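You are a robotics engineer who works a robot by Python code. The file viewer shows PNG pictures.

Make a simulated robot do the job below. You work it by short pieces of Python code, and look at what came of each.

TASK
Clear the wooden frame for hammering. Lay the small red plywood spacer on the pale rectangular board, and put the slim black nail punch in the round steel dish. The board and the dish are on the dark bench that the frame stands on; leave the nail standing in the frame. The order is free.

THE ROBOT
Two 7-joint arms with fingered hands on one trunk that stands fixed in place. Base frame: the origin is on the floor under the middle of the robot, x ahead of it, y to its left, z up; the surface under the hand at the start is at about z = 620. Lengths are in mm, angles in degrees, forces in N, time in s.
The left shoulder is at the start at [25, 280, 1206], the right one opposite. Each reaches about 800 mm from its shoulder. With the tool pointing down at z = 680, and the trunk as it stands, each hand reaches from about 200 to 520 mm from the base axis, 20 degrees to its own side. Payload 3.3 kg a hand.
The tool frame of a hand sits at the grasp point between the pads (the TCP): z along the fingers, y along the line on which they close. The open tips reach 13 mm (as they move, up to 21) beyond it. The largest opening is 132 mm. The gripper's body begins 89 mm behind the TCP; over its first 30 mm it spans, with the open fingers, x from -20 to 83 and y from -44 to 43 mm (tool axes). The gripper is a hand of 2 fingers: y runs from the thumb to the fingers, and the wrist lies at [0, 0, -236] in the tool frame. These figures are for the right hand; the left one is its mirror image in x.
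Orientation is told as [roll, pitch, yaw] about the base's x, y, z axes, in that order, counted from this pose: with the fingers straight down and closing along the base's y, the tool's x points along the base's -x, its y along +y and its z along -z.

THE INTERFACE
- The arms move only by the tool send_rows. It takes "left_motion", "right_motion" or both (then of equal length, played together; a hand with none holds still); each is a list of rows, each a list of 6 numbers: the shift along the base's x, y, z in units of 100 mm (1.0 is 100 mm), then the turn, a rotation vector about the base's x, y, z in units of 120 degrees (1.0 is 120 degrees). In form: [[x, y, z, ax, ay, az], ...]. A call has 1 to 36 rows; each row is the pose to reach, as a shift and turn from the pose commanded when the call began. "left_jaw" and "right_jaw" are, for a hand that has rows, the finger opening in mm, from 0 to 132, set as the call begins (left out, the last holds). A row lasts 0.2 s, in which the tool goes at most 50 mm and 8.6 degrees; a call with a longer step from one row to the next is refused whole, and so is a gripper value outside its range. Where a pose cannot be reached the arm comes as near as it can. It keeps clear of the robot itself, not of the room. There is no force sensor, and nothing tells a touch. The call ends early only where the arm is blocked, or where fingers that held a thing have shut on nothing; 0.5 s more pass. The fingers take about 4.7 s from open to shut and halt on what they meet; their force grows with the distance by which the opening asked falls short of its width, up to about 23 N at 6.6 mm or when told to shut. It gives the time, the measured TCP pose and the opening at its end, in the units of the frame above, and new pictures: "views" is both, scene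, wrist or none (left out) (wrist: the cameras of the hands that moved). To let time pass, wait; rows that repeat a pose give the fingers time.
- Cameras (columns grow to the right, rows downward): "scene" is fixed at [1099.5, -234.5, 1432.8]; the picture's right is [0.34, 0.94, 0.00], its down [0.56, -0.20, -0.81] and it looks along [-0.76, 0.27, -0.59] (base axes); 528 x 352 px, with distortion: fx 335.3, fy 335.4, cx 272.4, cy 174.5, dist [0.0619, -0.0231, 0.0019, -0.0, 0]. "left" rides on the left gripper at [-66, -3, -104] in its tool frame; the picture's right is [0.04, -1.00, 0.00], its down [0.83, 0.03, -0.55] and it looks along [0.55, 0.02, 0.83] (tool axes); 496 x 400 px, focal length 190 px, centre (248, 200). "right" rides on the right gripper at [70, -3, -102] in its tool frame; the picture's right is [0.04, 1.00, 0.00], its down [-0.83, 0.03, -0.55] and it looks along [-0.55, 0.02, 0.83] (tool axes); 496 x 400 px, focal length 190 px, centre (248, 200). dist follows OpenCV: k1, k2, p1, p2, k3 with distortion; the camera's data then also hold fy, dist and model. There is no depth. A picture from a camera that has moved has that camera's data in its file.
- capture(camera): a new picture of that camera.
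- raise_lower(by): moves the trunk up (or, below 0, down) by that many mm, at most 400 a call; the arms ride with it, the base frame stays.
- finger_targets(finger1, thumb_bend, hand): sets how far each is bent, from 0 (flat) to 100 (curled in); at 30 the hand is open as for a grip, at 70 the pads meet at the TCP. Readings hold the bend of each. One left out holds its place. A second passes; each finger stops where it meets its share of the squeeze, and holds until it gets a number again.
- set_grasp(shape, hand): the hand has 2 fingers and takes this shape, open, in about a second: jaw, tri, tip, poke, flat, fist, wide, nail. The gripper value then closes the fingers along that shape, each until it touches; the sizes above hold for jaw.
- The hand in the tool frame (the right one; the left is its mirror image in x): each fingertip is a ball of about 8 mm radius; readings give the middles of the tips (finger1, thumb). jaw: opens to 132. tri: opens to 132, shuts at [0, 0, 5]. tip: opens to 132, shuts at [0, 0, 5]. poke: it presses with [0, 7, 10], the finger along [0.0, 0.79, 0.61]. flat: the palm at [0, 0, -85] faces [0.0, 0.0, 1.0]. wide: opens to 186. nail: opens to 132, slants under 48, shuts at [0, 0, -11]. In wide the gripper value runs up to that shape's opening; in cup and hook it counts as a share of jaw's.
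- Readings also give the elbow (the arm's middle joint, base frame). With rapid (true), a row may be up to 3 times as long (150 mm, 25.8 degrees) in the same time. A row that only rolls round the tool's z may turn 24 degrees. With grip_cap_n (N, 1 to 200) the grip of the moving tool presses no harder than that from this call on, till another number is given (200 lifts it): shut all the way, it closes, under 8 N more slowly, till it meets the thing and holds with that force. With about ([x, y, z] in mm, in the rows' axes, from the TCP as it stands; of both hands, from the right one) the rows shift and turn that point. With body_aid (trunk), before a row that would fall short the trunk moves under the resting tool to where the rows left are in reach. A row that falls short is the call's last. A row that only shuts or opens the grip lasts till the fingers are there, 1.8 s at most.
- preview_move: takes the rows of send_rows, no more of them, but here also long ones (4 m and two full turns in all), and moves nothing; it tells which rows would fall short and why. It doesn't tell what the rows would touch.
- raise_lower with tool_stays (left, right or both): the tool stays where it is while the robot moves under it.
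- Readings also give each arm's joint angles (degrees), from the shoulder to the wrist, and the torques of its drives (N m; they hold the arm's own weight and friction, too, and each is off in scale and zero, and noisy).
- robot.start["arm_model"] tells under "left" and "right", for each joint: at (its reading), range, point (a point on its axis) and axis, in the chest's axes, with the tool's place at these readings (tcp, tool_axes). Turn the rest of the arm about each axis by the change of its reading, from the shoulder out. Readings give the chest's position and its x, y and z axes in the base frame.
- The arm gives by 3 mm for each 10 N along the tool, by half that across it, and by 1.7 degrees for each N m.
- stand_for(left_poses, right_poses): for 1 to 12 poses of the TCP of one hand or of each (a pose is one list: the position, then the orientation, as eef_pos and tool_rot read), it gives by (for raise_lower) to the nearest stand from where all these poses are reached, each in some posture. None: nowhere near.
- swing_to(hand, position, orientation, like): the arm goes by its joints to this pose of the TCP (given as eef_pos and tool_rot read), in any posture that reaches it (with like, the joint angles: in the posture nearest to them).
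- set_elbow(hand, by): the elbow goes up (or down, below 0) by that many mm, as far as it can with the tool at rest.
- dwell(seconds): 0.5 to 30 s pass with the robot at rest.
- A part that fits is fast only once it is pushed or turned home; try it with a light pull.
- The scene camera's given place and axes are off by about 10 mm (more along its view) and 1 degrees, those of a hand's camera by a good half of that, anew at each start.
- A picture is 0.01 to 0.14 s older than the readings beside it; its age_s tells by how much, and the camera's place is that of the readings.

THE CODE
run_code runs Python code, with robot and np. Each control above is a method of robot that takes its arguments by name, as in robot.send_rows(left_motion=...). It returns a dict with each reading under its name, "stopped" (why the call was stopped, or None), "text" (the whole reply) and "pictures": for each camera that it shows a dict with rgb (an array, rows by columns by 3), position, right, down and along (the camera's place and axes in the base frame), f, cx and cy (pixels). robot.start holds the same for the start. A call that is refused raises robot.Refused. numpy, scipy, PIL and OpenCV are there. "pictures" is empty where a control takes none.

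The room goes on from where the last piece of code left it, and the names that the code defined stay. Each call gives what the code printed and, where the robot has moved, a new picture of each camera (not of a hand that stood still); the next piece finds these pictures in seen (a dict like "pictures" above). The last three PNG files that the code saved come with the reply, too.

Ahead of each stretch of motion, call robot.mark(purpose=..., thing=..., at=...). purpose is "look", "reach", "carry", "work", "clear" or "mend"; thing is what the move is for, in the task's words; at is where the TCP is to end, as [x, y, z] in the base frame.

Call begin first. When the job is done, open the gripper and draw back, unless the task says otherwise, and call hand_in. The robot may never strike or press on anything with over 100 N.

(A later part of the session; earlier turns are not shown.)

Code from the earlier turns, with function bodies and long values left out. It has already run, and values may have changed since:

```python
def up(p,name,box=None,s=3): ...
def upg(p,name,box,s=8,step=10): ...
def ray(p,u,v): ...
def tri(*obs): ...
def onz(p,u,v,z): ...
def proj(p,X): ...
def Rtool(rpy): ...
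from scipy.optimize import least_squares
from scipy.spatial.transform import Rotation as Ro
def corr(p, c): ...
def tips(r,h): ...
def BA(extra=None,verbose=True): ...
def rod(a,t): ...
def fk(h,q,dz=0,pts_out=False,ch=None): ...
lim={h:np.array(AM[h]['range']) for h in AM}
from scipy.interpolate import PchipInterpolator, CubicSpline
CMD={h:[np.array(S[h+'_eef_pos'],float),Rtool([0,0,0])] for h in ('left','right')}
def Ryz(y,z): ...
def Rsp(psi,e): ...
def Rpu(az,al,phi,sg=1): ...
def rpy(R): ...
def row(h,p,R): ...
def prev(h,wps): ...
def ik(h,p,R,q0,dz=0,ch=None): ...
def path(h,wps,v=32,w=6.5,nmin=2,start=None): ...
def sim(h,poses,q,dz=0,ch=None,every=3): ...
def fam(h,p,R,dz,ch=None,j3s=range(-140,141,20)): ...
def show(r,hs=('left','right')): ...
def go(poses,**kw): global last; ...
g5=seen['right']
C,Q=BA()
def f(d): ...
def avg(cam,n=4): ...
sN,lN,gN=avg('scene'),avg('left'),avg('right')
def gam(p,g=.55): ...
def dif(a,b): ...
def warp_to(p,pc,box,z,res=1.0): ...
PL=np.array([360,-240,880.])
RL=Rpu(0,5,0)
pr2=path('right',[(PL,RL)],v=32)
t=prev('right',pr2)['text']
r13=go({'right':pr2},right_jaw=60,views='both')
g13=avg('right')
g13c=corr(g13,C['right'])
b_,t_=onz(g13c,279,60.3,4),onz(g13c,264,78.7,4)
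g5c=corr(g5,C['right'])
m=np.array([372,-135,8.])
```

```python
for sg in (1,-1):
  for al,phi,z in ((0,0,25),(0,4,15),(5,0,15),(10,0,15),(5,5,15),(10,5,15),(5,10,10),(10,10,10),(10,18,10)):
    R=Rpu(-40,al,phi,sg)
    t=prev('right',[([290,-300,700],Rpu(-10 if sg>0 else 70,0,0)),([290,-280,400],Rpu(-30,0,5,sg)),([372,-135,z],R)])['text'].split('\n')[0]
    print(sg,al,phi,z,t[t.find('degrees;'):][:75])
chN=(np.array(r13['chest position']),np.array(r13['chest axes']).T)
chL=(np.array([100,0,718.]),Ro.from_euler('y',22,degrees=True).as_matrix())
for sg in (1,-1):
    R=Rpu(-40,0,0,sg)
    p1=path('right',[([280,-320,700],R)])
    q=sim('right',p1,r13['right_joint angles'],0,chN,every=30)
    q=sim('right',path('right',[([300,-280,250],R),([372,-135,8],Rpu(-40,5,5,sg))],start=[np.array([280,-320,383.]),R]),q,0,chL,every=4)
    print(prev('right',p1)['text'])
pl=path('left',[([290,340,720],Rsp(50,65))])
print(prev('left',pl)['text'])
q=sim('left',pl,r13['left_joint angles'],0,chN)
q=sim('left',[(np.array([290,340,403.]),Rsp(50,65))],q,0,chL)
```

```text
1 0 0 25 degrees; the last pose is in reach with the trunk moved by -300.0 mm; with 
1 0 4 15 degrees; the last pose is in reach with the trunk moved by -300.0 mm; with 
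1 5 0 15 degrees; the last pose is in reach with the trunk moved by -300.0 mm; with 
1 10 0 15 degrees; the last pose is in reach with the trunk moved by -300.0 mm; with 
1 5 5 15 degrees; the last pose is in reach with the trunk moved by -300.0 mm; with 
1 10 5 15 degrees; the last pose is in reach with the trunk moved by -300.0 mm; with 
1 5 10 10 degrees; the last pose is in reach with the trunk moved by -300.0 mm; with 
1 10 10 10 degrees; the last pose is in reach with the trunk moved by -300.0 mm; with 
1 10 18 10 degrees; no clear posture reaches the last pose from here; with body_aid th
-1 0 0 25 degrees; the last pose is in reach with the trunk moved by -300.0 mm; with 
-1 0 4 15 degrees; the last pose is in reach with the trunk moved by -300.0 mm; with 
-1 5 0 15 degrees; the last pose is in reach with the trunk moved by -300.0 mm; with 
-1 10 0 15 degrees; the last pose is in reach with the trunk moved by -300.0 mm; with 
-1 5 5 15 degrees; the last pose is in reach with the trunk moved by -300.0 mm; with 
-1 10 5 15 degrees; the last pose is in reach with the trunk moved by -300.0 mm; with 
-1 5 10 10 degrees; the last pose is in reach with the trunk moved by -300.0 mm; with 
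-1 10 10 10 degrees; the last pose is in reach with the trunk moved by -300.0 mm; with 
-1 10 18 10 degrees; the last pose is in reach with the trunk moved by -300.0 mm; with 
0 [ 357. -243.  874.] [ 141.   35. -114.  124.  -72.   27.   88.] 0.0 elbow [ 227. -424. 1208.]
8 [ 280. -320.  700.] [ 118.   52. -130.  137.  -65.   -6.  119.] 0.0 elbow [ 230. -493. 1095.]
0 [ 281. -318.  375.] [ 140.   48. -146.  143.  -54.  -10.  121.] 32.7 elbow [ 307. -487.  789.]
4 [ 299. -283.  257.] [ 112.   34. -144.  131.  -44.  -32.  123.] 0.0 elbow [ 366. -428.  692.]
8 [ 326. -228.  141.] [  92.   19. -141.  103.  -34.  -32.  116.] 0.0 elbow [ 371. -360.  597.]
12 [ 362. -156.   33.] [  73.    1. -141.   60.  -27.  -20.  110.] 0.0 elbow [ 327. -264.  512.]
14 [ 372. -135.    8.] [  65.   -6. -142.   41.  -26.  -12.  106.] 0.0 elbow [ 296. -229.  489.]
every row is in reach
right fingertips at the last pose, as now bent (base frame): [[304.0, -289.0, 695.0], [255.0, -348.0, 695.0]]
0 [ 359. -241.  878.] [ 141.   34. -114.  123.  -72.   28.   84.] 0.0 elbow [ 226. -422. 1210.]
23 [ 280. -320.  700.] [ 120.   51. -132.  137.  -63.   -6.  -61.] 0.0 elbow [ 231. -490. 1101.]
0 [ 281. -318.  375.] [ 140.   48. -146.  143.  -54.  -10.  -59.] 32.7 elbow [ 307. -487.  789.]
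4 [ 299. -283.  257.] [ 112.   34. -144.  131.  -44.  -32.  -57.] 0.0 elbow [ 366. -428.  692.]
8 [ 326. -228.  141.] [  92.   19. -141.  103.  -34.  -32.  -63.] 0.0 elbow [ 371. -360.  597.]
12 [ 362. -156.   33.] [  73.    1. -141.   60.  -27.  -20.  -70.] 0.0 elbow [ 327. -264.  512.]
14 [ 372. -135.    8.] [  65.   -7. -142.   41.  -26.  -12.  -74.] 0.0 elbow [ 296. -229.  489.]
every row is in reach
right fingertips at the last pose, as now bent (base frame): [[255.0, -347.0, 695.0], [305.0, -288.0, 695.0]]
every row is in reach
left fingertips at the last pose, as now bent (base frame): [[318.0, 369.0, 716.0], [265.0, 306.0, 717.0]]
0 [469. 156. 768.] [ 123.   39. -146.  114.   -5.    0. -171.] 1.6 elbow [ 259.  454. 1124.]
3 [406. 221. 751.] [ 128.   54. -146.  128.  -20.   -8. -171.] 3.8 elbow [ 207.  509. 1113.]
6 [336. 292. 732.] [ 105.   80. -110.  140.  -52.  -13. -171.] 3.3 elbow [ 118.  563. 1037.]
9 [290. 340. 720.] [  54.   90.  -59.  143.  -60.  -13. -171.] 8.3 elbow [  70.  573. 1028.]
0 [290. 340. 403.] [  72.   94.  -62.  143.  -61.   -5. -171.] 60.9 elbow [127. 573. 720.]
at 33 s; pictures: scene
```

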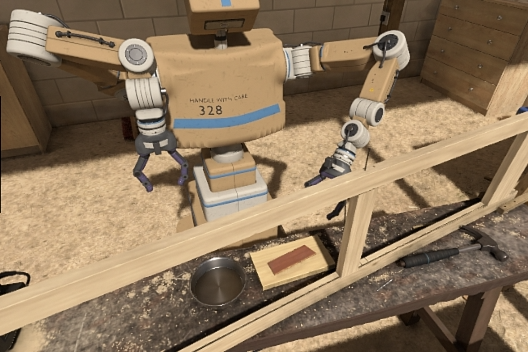

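```python
def chI(f): return (chN[0]*(1-f)+chL[0]*f,Ro.from_euler('y',5.75*(1-f)+22*f,degrees=True).as_matrix())
q=np.array(r13['left_joint angles'])
for f_ in np.linspace(0,1,6):
    q,e=ik('left',np.array(r13['left_eef_pos']),Rtool(r13['left_tool_rot']),q,0,chI(f_));print('L',q.round(0),round(e,1),fk('left',q,0,True,chI(f_))[3].round(0))
def ikj3(h,p,R,q0,j3,ch):
    lo,hi=lim[h][:,0]+1,lim[h][:,1]-1
    def f(q):
        X,T=fk(h,q,0,ch=ch);return np.r_[X-p,5*np.degrees(Ro.from_matrix(T@R.T).as_rotvec()),.3*(q[2]-j3)]
    s=least_squares(f,np.clip(q0,lo+.1,hi-.1),bounds=(lo,hi));return s.x,np.linalg.norm(s.fun[:6])
q13=np.array(r13['right_joint angles'])
for sg,yaw0,j3 in ((1,-20,-90),(1,-20,-75),(-1,90,-70)):
    PW=np.array([275,-300,520.]);RW=Rpu(yaw0,0,0)
    qw,e=ikj3('right',PW,RW,q13,j3,chN);print('---',sg,j3,qw.round(0),e)
    for f_ in np.linspace(0,1,7):
        qq=q13+(qw-q13)*f_;P=fk('right',qq,0,True,chN);print('  sw',fk('right',qq,0,ch=chN)[0].round(0),P[5].round(0),P[3].round(0))
    q=qw
    for f_ in np.linspace(0,1,4):
        q,e=ik('right',PW-[0,0,317*f_],RW,q,0,chI(f_));P=fk('right',q,0,True,chI(f_));print('  tr',q.round(0),round(e,1),P[3].round(0),P[4].round(0))
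    q=sim('right',path('right',[([372,-135,8],Rpu(-40,5,3,sg))],start=[PW-[0,0,317],RW]),q,0,chL,every=4)
```

```text
L [ 123.   38. -146.  112.   -4.    0. -171.] 0.5 [ 263.  449. 1123.]
L [ 138.   41. -144.  119.  -10.    4. -165.] 0.0 [ 247.  461. 1098.]
L [ 153.   43. -142.  123.  -17.   10. -158.] 0.0 [ 228.  469. 1065.]
L [ 166.   45. -138.  123.  -22.   19. -151.] 0.0 [ 210.  473. 1024.]
L [ 169.   49. -119.  119.  -38.   29. -149.] 0.0 [215. 485. 953.]
L [ 169.   48. -100.  111.  -55.   37. -150.] 0.0 [235. 480. 891.]
--- 1 -90 [ 56.  48. -90. 108. -67. -33.  72.] 1.068241600568306e-11
  sw [ 361. -240.  879.] [ 335. -238. 1116.] [ 227. -419. 1211.]
  sw [ 377. -224.  823.] [ 354. -242. 1060.] [ 258. -430. 1158.]
  sw [ 383. -216.  764.] [ 363. -248. 1000.] [ 276. -440. 1101.]
  sw [ 378. -218.  702.] [ 360. -257.  937.] [ 278. -450. 1042.]
  sw [ 360. -233.  638.] [ 343. -269.  873.] [ 265. -459.  987.]
  sw [ 326. -260.  576.] [ 314. -283.  813.] [ 240. -469.  938.]
  sw [ 275. -300.  520.] [ 271. -299.  759.] [ 205. -478.  898.]
  tr [ 56.  49. -90. 108. -67. -33.  72.] 0.0 [ 205. -478.  898.] [ 302. -323.  818.]
  tr [ 58.  50. -89. 113. -68. -37.  75.] 0.0 [ 217. -486.  787.] [ 305. -324.  710.]
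  tr [ 60.  52. -88. 117. -68. -40.  77.] 0.0 [ 229. -492.  675.] [ 309. -324.  601.]
  tr [ 61.  54. -87. 121. -69. -44.  78.] 0.0 [ 241. -497.  564.] [ 313. -325.  493.]
0 [ 278. -295.  198.] [ 61.  52. -87. 120. -68. -44.  78.] 0.0 elbow [ 243. -493.  559.]
4 [ 318. -227.  116.] [ 57.  34. -89.  94. -53. -47.  72.] 0.0 elbow [ 262. -420.  503.]
8 [ 361. -153.   30.] [ 54.  11. -92.  55. -34. -38.  62.] 0.0 elbow [ 267. -306.  465.]
10 [ 372. -135.    8.] [ 52.   1. -92.  37. -30. -32.  58.] 0.0 elbow [ 262. -257.  461.]
--- 1 -75 [ 46.  48. -75. 107. -74. -37.  69.] 2.4662250782302065e-13
  sw [ 361. -240.  879.] [ 335. -238. 1116.] [ 227. -419. 1211.]
  sw [ 377. -218.  824.] [ 354. -238. 1061.] [ 262. -429. 1153.]
  sw [ 385. -205.  766.] [ 363. -242. 1000.] [ 279. -438. 1089.]
  sw [ 381. -205.  704.] [ 360. -251.  938.] [ 279. -448. 1025.]
  sw [ 364. -221.  640.] [ 344. -263.  874.] [ 261. -458.  965.]
  sw [ 330. -253.  577.] [ 314. -279.  814.] [ 228. -467.  914.]
  sw [ 275. -300.  520.] [ 271. -299.  759.] [ 185. -477.  876.]
  tr [ 46.  48. -75. 107. -74. -37.  69.] 0.0 [ 185. -477.  875.] [ 303. -327.  815.]
  tr [ 48.  50. -74. 112. -75. -40.  72.] 0.0 [ 196. -484.  765.] [ 306. -327.  707.]
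  tr [ 49.  51. -73. 117. -76. -43.  74.] 0.0 [ 207. -490.  654.] [ 310. -327.  599.]
  tr [ 51.  53. -72. 121. -76. -46.  76.] 0.0 [ 218. -495.  544.] [ 313. -327.  491.]
0 [ 278. -295.  198.] [ 50.  51. -72. 119. -75. -46.  76.] 0.0 elbow [ 219. -491.  540.]
4 [ 318. -227.  116.] [ 48.  34. -76.  94. -56. -51.  65.] 0.0 elbow [ 235. -421.  487.]
8 [ 361. -153.   30.] [ 49.  11. -82.  55. -33. -43.  53.] 0.0 elbow [ 252. -310.  456.]
10 [ 372. -135.    8.] [ 49.   2. -83.  38. -27. -36.  49.] 0.0 elbow [ 252. -262.  456.]
--- -1 -70 [ 42.  47. -70. 106. -77. -38. -42.] 1.9487472165603365e-13
  sw [ 361. -240.  879.] [ 335. -238. 1116.] [ 227. -419. 1211.]
  sw [ 378. -216.  824.] [ 354. -237. 1061.] [ 263. -428. 1152.]
  sw [ 385. -201.  766.] [ 363. -240. 1001.] [ 281. -437. 1086.]
  sw [ 382. -201.  705.] [ 360. -248.  938.] [ 279. -447. 1019.]
  sw [ 366. -217.  641.] [ 344. -261.  875.] [ 260. -456.  958.]
  sw [ 331. -250.  577.] [ 315. -278.  814.] [ 225. -466.  906.]
  sw [ 275. -300.  520.] [ 271. -299.  759.] [ 178. -475.  868.]
  tr [ 43.  47. -70. 106. -77. -38. -42.] 0.0 [ 178. -475.  868.] [ 303. -328.  814.]
  tr [ 44.  49. -69. 112. -78. -41. -39.] 0.0 [ 189. -482.  757.] [ 307. -328.  707.]
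  tr [ 46.  51. -68. 116. -78. -44. -37.] 0.0 [ 200. -488.  647.] [ 310. -328.  599.]
  tr [ 47.  52. -67. 121. -79. -47. -34.] 0.0 [ 210. -493.  537.] [ 313. -328.  490.]
0 [ 278. -295.  198.] [ 47.  51. -67. 119. -78. -47. -37.] 0.0 elbow [ 212. -488.  533.]
4 [ 318. -227.  116.] [ 50.  33. -78.  93. -57. -51. -74.] 0.0 elbow [ 242. -417.  488.]
8 [ 361. -153.   30.] [  55.   10.  -94.   54.  -35.  -37. -107.] 0.0 elbow [ 272. -302.  468.]
10 [ 372. -135.    8.] [  54.    0.  -98.   36.  -31.  -29. -116.] 0.0 elbow [ 267. -252.  465.]
at 33 s; pictures: none, as the robot has not moved
```

```python
PW=np.array([275,-295,530.]);RW=Rpu(-25,0,0)
robot.mark(purpose='mend',thing='slim black nail punch',at=[374,-136,5])
r=robot.set_grasp(shape='nail',hand='right');show(r,['right'])
p1=path('right',[([290,-285,720],Rpu(-15,2,0)),(PW,RW)],v=34)
t=prev('right',p1)['text'];print(t,len(p1))
assert 'every row' in t
r14=go({'right':p1},right_jaw=24)
print(r14['right_elbow'])
r15=robot.set_elbow(hand='right',by=float(890-r14['right_elbow'][2]));show(r15,['right']);print(r15['right_elbow'])
```

```text
t 33.9 stopped None chest [24.6, 0.6, 1035.5]
right [360.1, -239.4, 878.9] [-0.3, -5.1, 0.1] w 126.8 tips [[0.0, 72.8, 4.8], [0.2, -73.7, 4.5]] q [141.4, 33.8, -114.2, 122.7, -72.1, 27.7, 86.0]
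every row is in reach
right fingertips at the last pose, as now bent (base frame): [[306.0, -227.0, 525.0], [244.0, -360.0, 525.0]] 13
right err [ 2.3  3.6 -1.5] [-0.3  0.  -0.3]
t 36.9 stopped None chest [25.0, -0.1, 1034.5]
right [277.3, -291.4, 528.5] [-0.3, -0.1, -25.3] w 22.3 tips [[0.5, 19.2, -11.4], [-0.5, -20.2, -11.2]] q [79.1, 41.7, -122.8, 110.9, -51.8, -26.4, 89.0]
[259.5, -457.8, 951.8]
t 38.1 stopped None chest [23.0, -0.2, 1035.9]
right [277.0, -291.6, 528.7] [-0.2, -0.1, -25.3] w 22.5 tips [[0.5, 19.2, -11.4], [-0.5, -20.2, -11.2]] q [54.8, 47.0, -86.1, 108.5, -71.8, -34.2, 80.1]
[205.8, -476.4, 896.1]
at 38 s; pictures: scene, right
```

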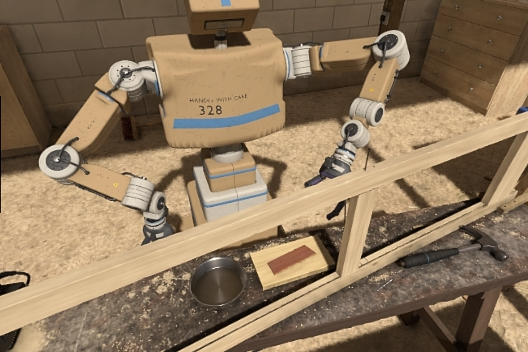

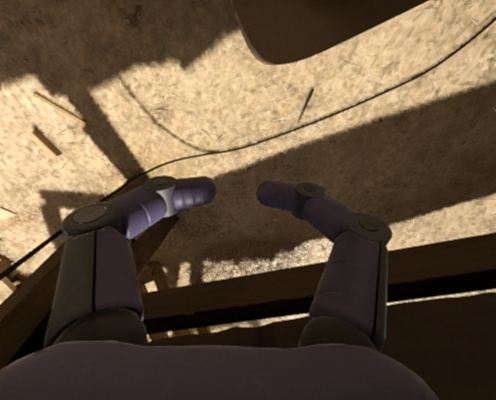

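```python
g15=avg('right');g15c=corr(g15,C['right'])
upg(gam(g15,.6),'a.png',(0,0,496,400),3,20)
upg(g15,'b.png',(270,70,350,140),12,10)
print(proj(g15c,b_),proj(g15c,t_))
# cable: rays from g13 against the polyline seen in g15
cab15=np.array([(0,276),(30,253),(60,231),(110,194),(140,175),(180,160),(215,152),(260,140),(300,126),(380,95),(440,63),(496,15)],float)
cab15=CubicSpline(np.arange(len(cab15)),cab15)(np.linspace(0,len(cab15)-1,600))
for u in [(0,39),(50,43),(100,47),(130,51),(160,59),(190,70),(220,79),(270,85),(340,86)]:
    o,d=ray(g13c,*u);ts=np.arange(300,1300,4.);e=[np.min(np.linalg.norm(cab15-proj(g15c,o+d*t),axis=1)) if (o+d*t)[2]>-30 else 999 for t in ts]
    i=np.argmin(e);print(u,(o+d*ts[i]).round(0),round(e[i],1))
```

```text
[312.92114893  89.15642978] [299.64032952 120.01395043]
(0, 39) [ 308. -792.  428.] 15.8
(50, 43) [ 310. -669.  446.] 0.1
(100, 47) [ 318. -654.  299.] 0.3
(130, 51) [ 330. -636.  170.] 0.1
(160, 59) [ 354. -572.   87.] 0.2
(190, 70) [ 391. -483.   12.] 0.2
(220, 79) [ 423. -362.  -28.] 0.2
(270, 85) [ 436. -135.  -21.] 0.6
(340, 86) [420. 169.  17.] 0.3
at 38 s; pictures: a.png, b.png
```

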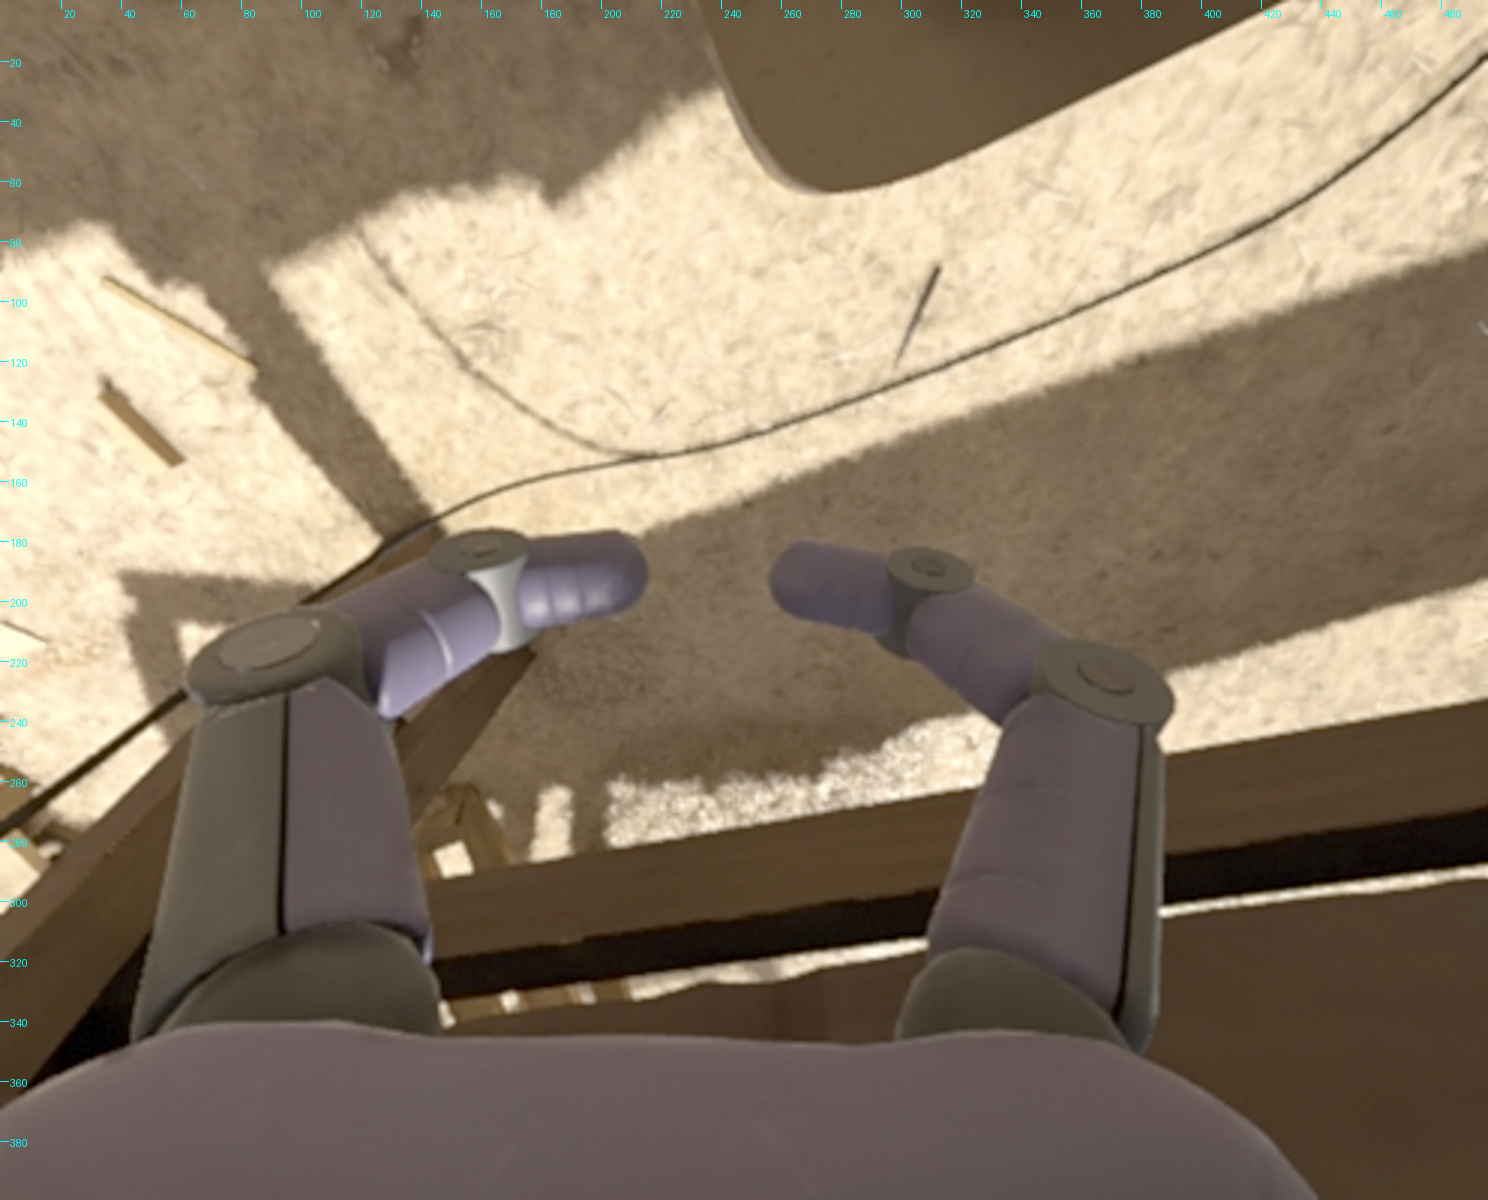

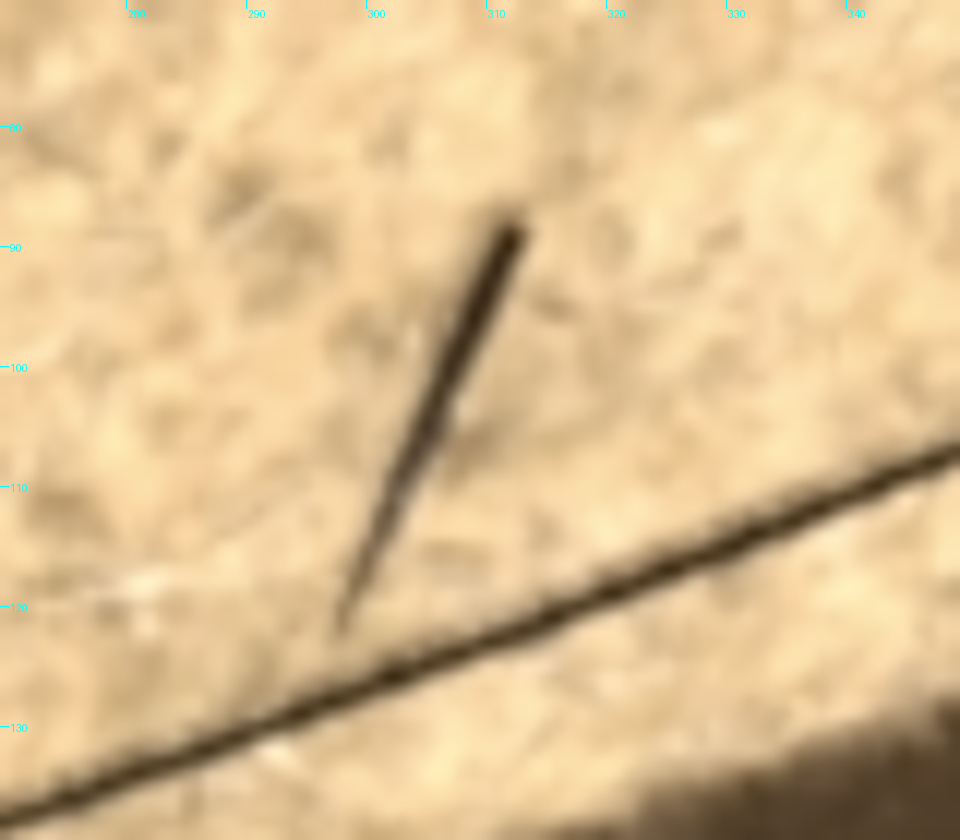

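```python
robot.mark(purpose='mend',thing='slim black nail punch',at=[372,-138,0])
r16=robot.raise_lower(by=-315,tool_stays='left')
show(r16);print(r16['chest axes'],r16['trunk travel left (down, up)'],r16['right_elbow'],r16['left_elbow'])
for h in CMD:
    CMD[h]=[np.array(r16[h+'_eef_pos'],float),Rtool(r16[h+'_tool_rot'])]
print(robot.preview_move(right_motion=[[0]*6])['text'],tips(r16,'right'))
```

```text
t 43.4 stopped None chest [93.7, 0.6, 720.6]
left [474.3, 147.0, 772.3] [0.1, -44.3, -59.8] w 65.2 tips [[0.1, 40.5, 4.8], [0.0, -40.6, 4.7]] q [170.8, 47.5, -99.3, 108.5, -56.3, 36.8, -152.3]
right [274.2, -293.6, 215.7] [-0.2, -0.3, -25.1] w 22.5 tips [[0.5, 19.2, -11.4], [-0.5, -20.2, -11.2]] q [54.5, 50.3, -68.0, 122.2, -84.0, -45.3, 86.9]
[[0.9032, 0.0, -0.4292], [0.0, 1.0, 0.0001], [0.4292, -0.0001, 0.9032]] [-2.0, 759.0] [217.5, -485.9, 540.5] [236.4, 473.3, 889.6]
every row is in reach
right fingertips at the last pose, as now bent (base frame): [[283.0, -275.0, 226.0], [266.0, -311.0, 226.0]] [array([ 281.85494617, -275.93988105,  227.03013671]), array([ 266.04714717, -312.04403892,  226.97290641])]
at 43 s; pictures: scene, right
```

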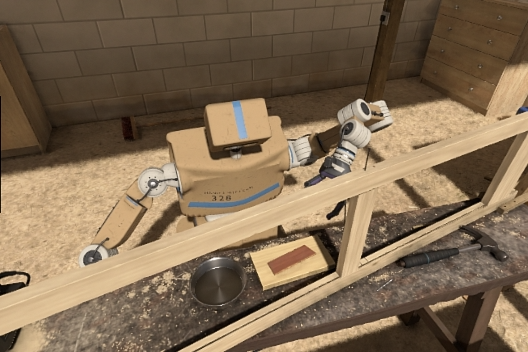

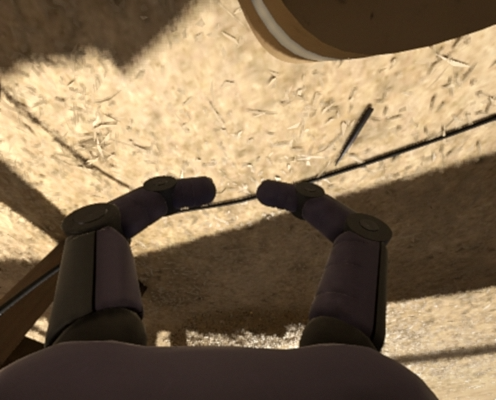

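```python
g16=avg('right');g16c=corr(g16,C['right'])
upg(g16,'a.png',(310,90,400,180),12,10)
b_,t_=onz(g16c,370.3,105,4),onz(g16c,335.5,164.5,4);print(b_,t_,np.linalg.norm(b_-t_))
print(tri((g16c,370.3,105),(g15c,312.5,87.8),(g13c,279,59.8)),tri((g16c,335.5,164.5),(g15c,298,122),(g13c,263,79.5)))
ax=(t_-b_)/np.linalg.norm(t_-b_);az=np.degrees(np.arctan2(ax[1],ax[0]));com=b_+42*ax;print(az,com)
chL=(np.array(r16['chest position']),np.array(r16['chest axes']).T)
for daz,al,phi in ((0,0,0),(0,5,0),(0,10,0),(0,15,0),(0,0,3),(0,5,3),(0,0,6),(5,10,0)):
    R=Rpu(az+daz,al,phi);p=np.r_[com[:2],5]+11*R[:,2]
    pp=path('right',[(p+[0,0,50],R),(p,R)])
    print(daz,al,phi,p.round(0),prev('right',pp)['text'].split('\n')[0],ik('right',p,R,[52,1,-85,37,-30,-32,58],0,chL))
```

```text
[ 336.  -111.1    4. ] [ 414.8 -173.3    4. ] 100.39063701361798
(array([ 339.6, -108.8,   -3.1]), [1.6, 0.3, 1.5]) (array([ 413. , -172.2,    5.5]), [1.8, 0.4, 2.0])
-38.285447878327865 [ 368.96721784 -137.12234708    4.        ]
0 0 0 [ 369. -137.   -6.] right hand would fall short: row 11 (row 11: the arm is stretched; short by 7.0 mm and 0.0 degrees; no clear posture reaches the last pose from here; with body_aid the robot looks for a place from which the rows are in reach) (array([ 48.38431054, -11.5244239 , -30.41637217,  11.70310354,
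        -2.94640633, -37.17480429, -17.65393578]), np.float64(1.8263828518835155))
0 5 0 [ 370. -138.   -6.] right hand would fall short: row 11 (row 11: the arm is stretched; short by 6.0 mm and 0.0 degrees; another posture of the arm reaches the last pose; with body_aid the robot looks for a place from which the rows are in reach) (array([ 49.60317957, -10.28545075, -56.26300134,  12.37896616,
       -11.74406509, -34.27709152,  10.52207542]), np.float64(0.3054868682069144))
0 10 0 [ 370. -138.   -6.] right hand would fall short: row 11 (row 11: the arm is stretched; short by 4.0 mm and 0.0 degrees; another posture of the arm reaches the last pose; with body_aid the robot looks for a place from which the rows are in reach) (array([ 50.05382699, -10.77033056, -73.73582841,  13.23444981,
       -13.83601215, -33.57088318,  27.91714263]), np.float64(0.16017965537792128))
0 15 0 [ 371. -139.   -6.] right hand would fall short: row 10, 11 (row 10: the arm would meet the robot's body; short by 19.0 mm and 0.0 degrees; no clear posture reaches the last pose from here; with body_aid the robot looks for a place from which the rows are in reach) (array([ 48.00959232, -12.50108287, -77.0485511 ,  12.51500408,
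        -7.11661101, -35.91827691,  27.69840947]), np.float64(0.2944374378939598))
0 0 3 [ 369. -137.   -6.] right hand would fall short: row 11 (row 11: the arm is stretched; short by 6.0 mm and 0.0 degrees; another posture of the arm reaches the last pose; with body_aid the robot looks for a place from which the rows are in reach) (array([ 51.16408417,  -7.4547824 , -56.02742991,  12.67818684,
       -19.70876085, -28.9884704 ,  13.60945831]), np.float64(0.20938684689289677))
0 5 3 [ 370. -137.   -6.] every row is in reach (array([ 53.46406708,  -6.39212662, -85.62163789,  18.16112856,
       -24.26639689, -25.02947835,  44.21040455]), np.float64(0.04020632476130642))
0 0 6 [ 370. -136.   -6.] every row is in reach (array([ 54.59969831,  -3.5459791 , -86.26460782,  19.52671913,
       -26.99087886, -17.63499812,  45.35140869]), np.float64(0.035613295585816815))
5 10 0 [ 371. -138.   -6.] every row is in reach (array([ 51.47298344,  -9.84986296, -82.99110156,  14.71199513,
       -18.50941715, -30.96518319,  33.90458487]), np.float64(0.08765842423218452))
at 43 s; pictures: scene, a.png
```

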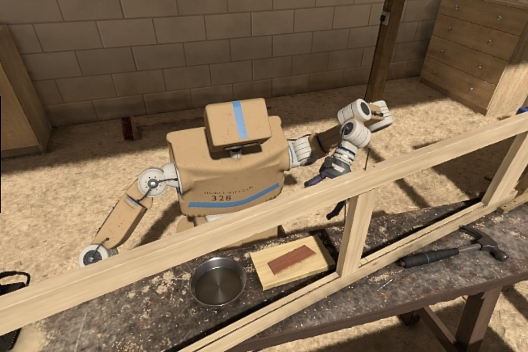

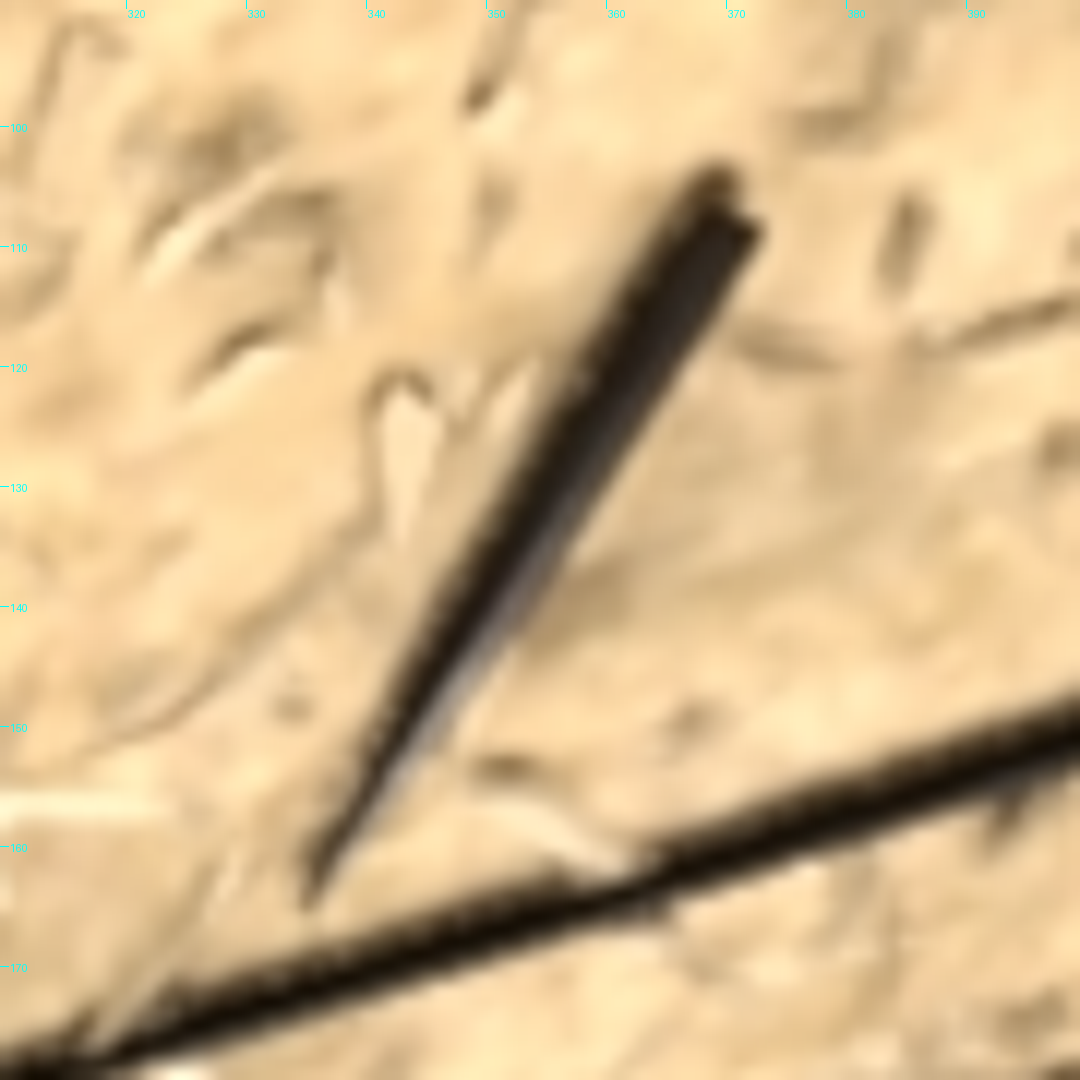

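```python
b_,t_=onz(g16c,370.8,107,4),onz(g16c,335.2,165,4)
ax=(t_-b_)/np.linalg.norm(t_-b_);az=np.degrees(np.arctan2(ax[1],ax[0]));com=b_+41*ax;print(az,com)
RF=Rpu(az,5,3.5);PF=np.r_[com[:2],7]+11.3*RF[:,2]
pp=path('right',[(PF+[-8,-12,62],RF),(PF+[0,0,24],RF)],v=28)
t=prev('right',pp+[(PF,RF),(PF-[0,0,2],RF)])['text'];print(t)
assert 'every row' in t
robot.mark(purpose='mend',thing='slim black nail punch',at=PF.tolist())
r17=go({'right':pp},views='wrist');print(r17['right_elbow'],r17['right_joint torques'])
g17=avg('right');g17c=corr(g17,C['right'])
upg(gam(g17,.75),'a.png',(160,100,320,260),8,10)
print(proj(g17c,b_),proj(g17c,t_),tips(r17,'right'))
```

```text
-39.73172684972236 [ 370.73087481 -136.70694438    4.        ]
every row is in reach
right fingertips at the last pose, as now bent (base frame): [[384.0, -121.0, 5.0], [359.0, -152.0, 2.0]]
right err [ 1.   0.6 -3.9] [0.1 0.  0.3]
t 46.2 stopped None chest [92.7, 0.6, 719.1]
right [372.9, -136.2, 15.9] [3.6, -4.9, -39.7] w 22.5 tips [[0.5, 19.2, -11.4], [-0.5, -20.2, -11.2]] q [56.6, 3.0, -89.7, 40.0, -30.6, -33.4, 57.0]
[258.5, -267.1, 466.2] [7.52, -1.84, 1.49, 2.95, 0.26, -0.11, -0.02]
[233.65814149 106.06188746] [233.64235116 228.80163929] [array([ 383.47265283, -121.00265447,   28.39438678]), array([ 359.30517751, -152.02982283,   25.81602293])]
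at 46 s; pictures: scene, right, a.png
```

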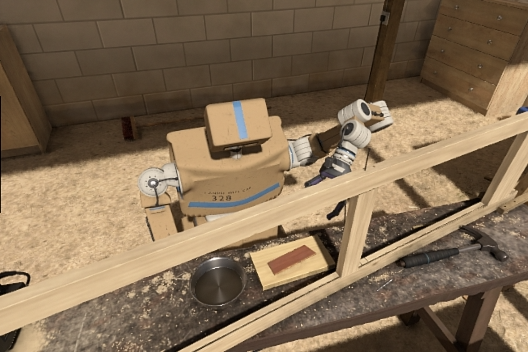

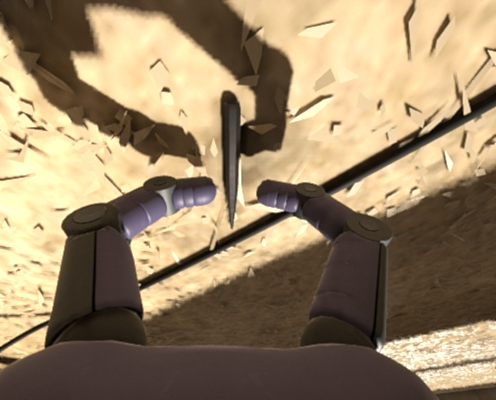

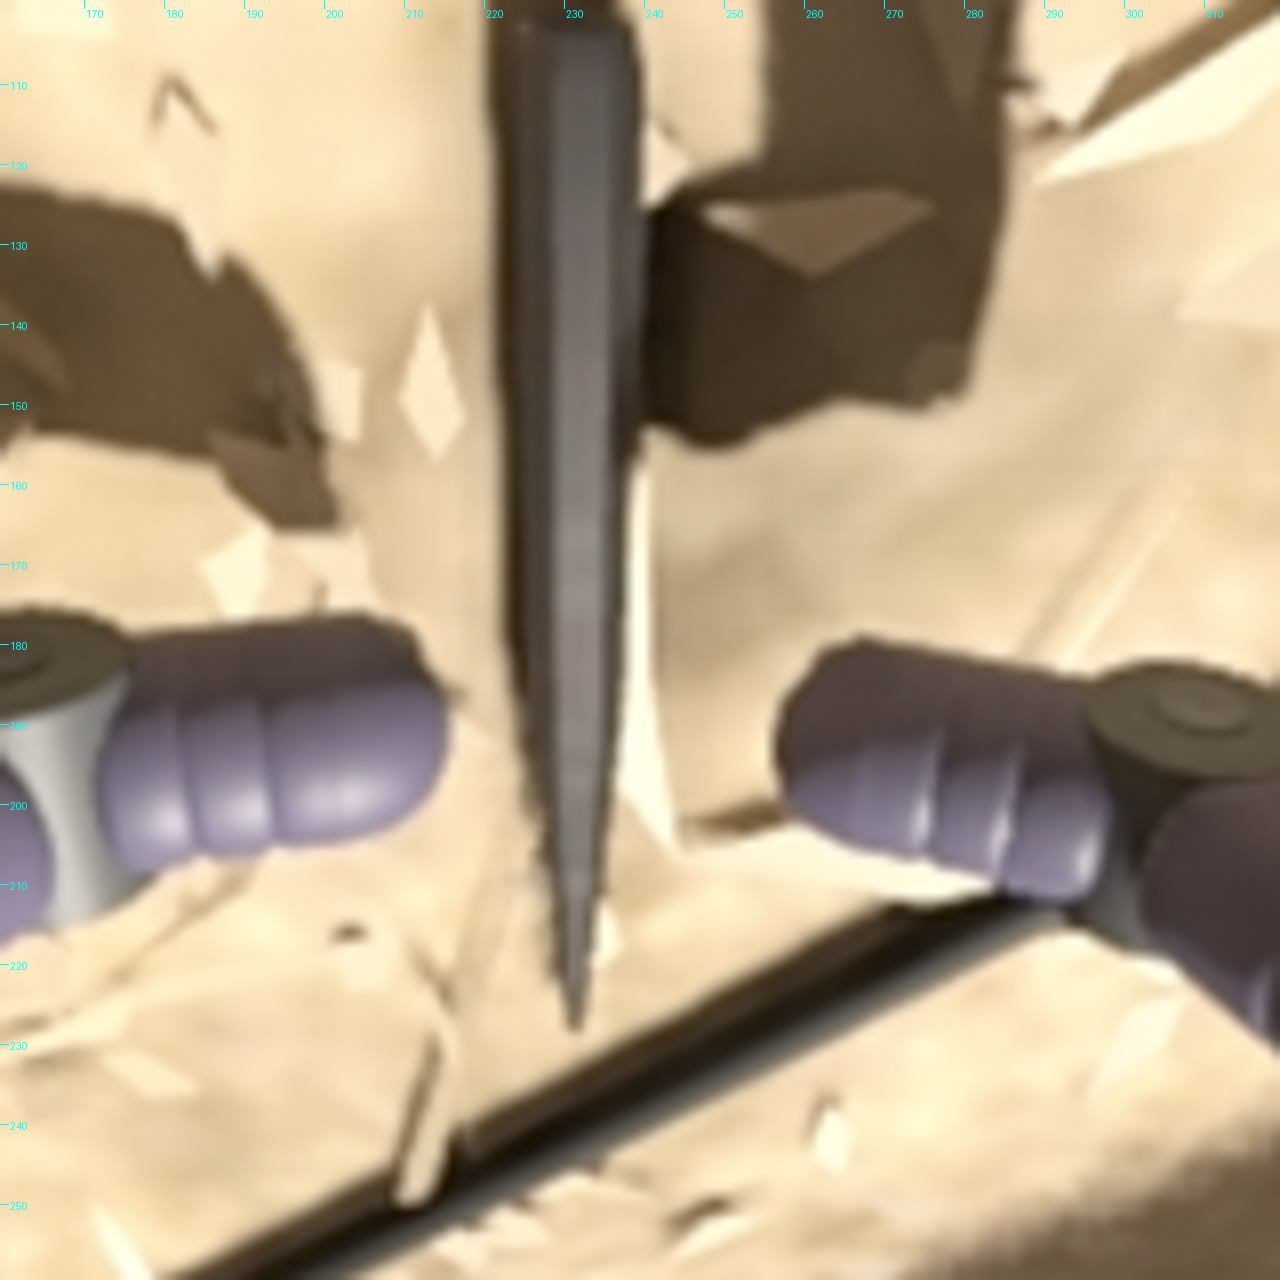

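```python
upg(gam(g17,.6),'a.png',(200,80,265,240),8,10)
for z in (2,4,6):
    b_,t_=onz(g17c,231.3,101,z),onz(g17c,231.3,228.3,z);print(z,b_,t_,np.linalg.norm(b_-t_))
print(tri((g17c,231.3,101),(g16c,370.8,107)),tri((g17c,231.3,228.3),(g16c,335.2,165)))
b_,t_=onz(g17c,231.3,101,4),onz(g17c,231.3,228.3,4);ax=(t_-b_)/np.linalg.norm(t_-b_)
prof=[]
for v,u in [(102,237.6),(110,239.3),(122,239.8),(140,239.5),(160,238.5),(175,237.8),(185,237),(195,236),(205,234.8),(215,233.6),(227,232.4)]:
    c=onz(g17c,231.3,v,4);e=onz(g17c,u,v,4);prof.append(((c-b_)@ax,np.linalg.norm(e-c)))
prof=np.array(prof);print(prof.round(1))
xs=np.linspace(0,prof[-1,0],200);rr=np.interp(xs,*prof.T);print('com',(xs*rr**2).sum()/(rr**2).sum())
# fingertip middle as the camera sees it
zt=np.mean(tips(r17,'right'),0)[2]
print(onz(g17c,236,191.5,zt),np.mean(tips(r17,'right'),0),b_+41*ax)
```

```text
2 [ 336.8 -110.2    2. ] [ 415.5 -176.6    2. ] 102.96917014330064
4 [ 336.5 -109.9    4. ] [ 413.8 -175.1    4. ] 101.12531829368945
6 [ 336.2 -109.6    6. ] [ 412.1 -173.7    6. ] 99.34596116601824
(array([ 337.8, -110.3,    4.2]), [1.3, 1.3]) (array([ 414. , -174.5,    5.1]), [0.9, 0.9])
[[ 0.5  3.4]
 [ 4.5  4.4]
 [10.9  4.8]
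 [21.6  4.9]
 [35.   4.8]
 [46.5  4.5]
 [54.9  4.1]
 [64.1  3.5]
 [74.1  2.7]
 [84.9  1.8]
 [99.5  1. ]]
com 36.043957877110415
[ 371.4 -135.5   27.1] [ 371.38891517 -136.51623865   27.10520485] [ 367.84032163 -136.33452743    4.        ]
at 46 s; pictures: a.png
```

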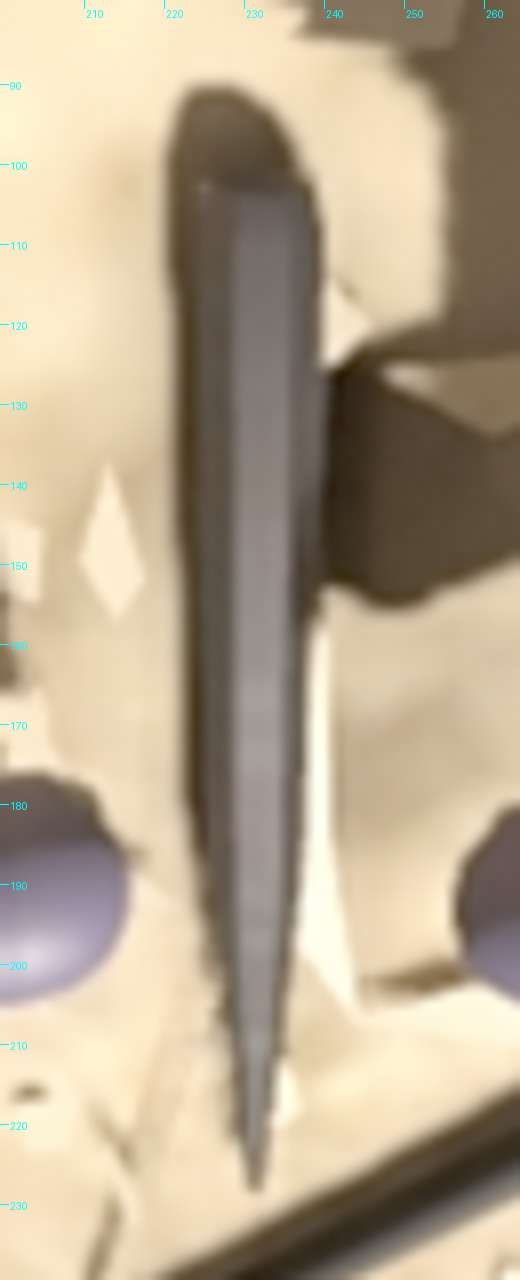

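```python
com=b_+39.5*ax
d=com-onz(g17c,236,191.5,zt);d[2]=0
ballc=CMD['right'][0]-11.3*RF[:,2]+d
for phi in (1,2,3,3.5):
    R=Rpu(-40,4,phi);p=ballc+11.3*R[:,2]
    pp=[(p+[0,0,-6],R),(p+[0,0,-14],R),(p+[0,0,-19],R),(p+[0,0,-21],R)]
    t=prev('right',pp+[(p+[0,0,-24],R)])['text'];print(phi,t)
    if 'every row' in t: break
RF2=R
robot.mark(purpose='mend',thing='slim black nail punch',at=pp[-1][0].tolist())
r18=go({'right':pp},views='wrist');print(r18['right_joint torques'],tips(r18,'right'))
g18=avg('right');g18c=corr(g18,C['right'])
upg(gam(g18,.7),'a.png',(150,100,330,270),8,10)
print(proj(g18c,com),proj(g18c,b_),proj(g18c,t_))
```

```text
1 every row is in reach
right fingertips at the last pose, as now bent (base frame): [[380.0, -121.0, 6.0], [354.0, -151.0, 5.0]]
right err [ 3.3  2.5 -2.1] [0.1 0.3 0.1]
t 47.5 stopped None chest [92.4, 0.8, 719.4]
right [370.1, -134.4, -3.4] [0.9, -3.7, -40.0] w 24.0 tips [[0.5, 19.2, -11.4], [0.8, -20.2, -12.0]] q [52.5, -10.1, -65.3, 10.7, -19.2, -30.0, 23.9]
[4.35, -4.11, 0.91, 2.1, -0.49, 0.09, -0.12] [array([ 381.36428234, -119.02487796,    8.24352032]), array([ 355.80711912, -149.01887642,    8.20525779])]
[232.76266155 187.21052619] [232.27284289 117.51053263] [233.20953223 250.79912784]
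at 47 s; pictures: scene, right, a.png
```

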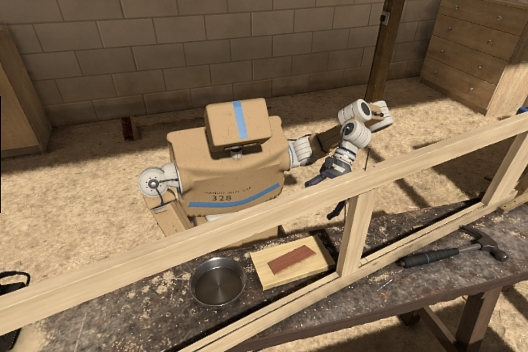

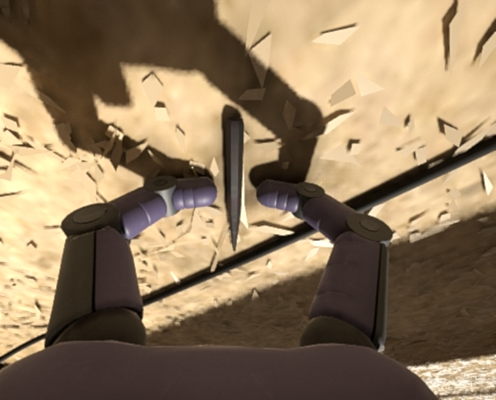

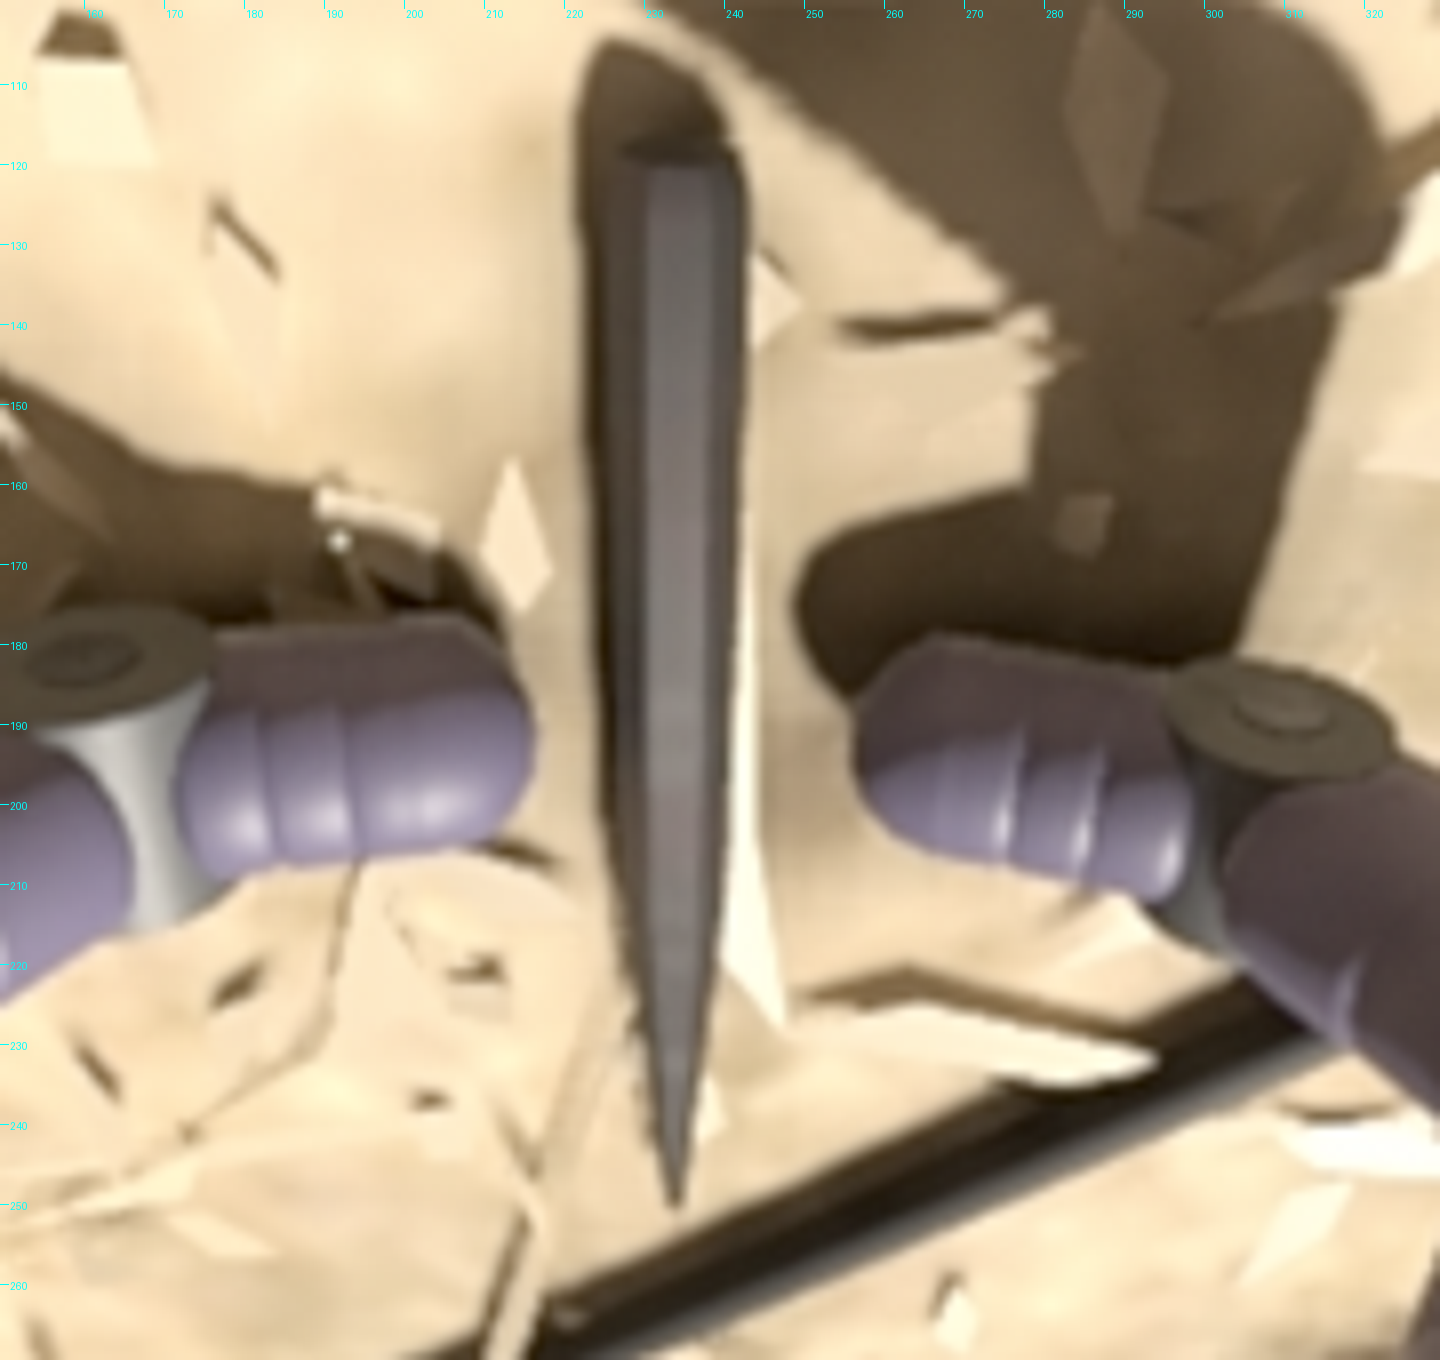

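```python
robot.mark(purpose='mend',thing='slim black nail punch',at=CMD['right'][0].tolist())
r19=go({'right':[tuple(CMD['right'])]},right_jaw=0,grip_cap_n=5,views='wrist');print(r19['right_joint torques'],tips(r19,'right'))
g19=avg('right')
upg(gam(g19,.7),'a.png',(150,100,330,270),8,10)
```

```text
right err [ 2.8  0.2 -3.3] [ 0.1  0.2 -0. ]
t 49.3 stopped None chest [92.5, 0.9, 719.2]
right [369.6, -136.7, -4.6] [0.9, -3.8, -40.1] w 7.5 tips [[-0.2, 9.2, -12.6], [0.0, -11.8, -13.4]] q [52.4, -10.1, -65.2, 10.8, -18.9, -29.9, 23.7]
[6.28, -2.99, 0.05, 1.34, -0.28, -0.28, -0.07] [array([ 374.90437895, -129.39954143,    8.12819188]), array([ 361.19488082, -145.32191387,    8.58395133])]
at 49 s; pictures: scene, right, a.png
```

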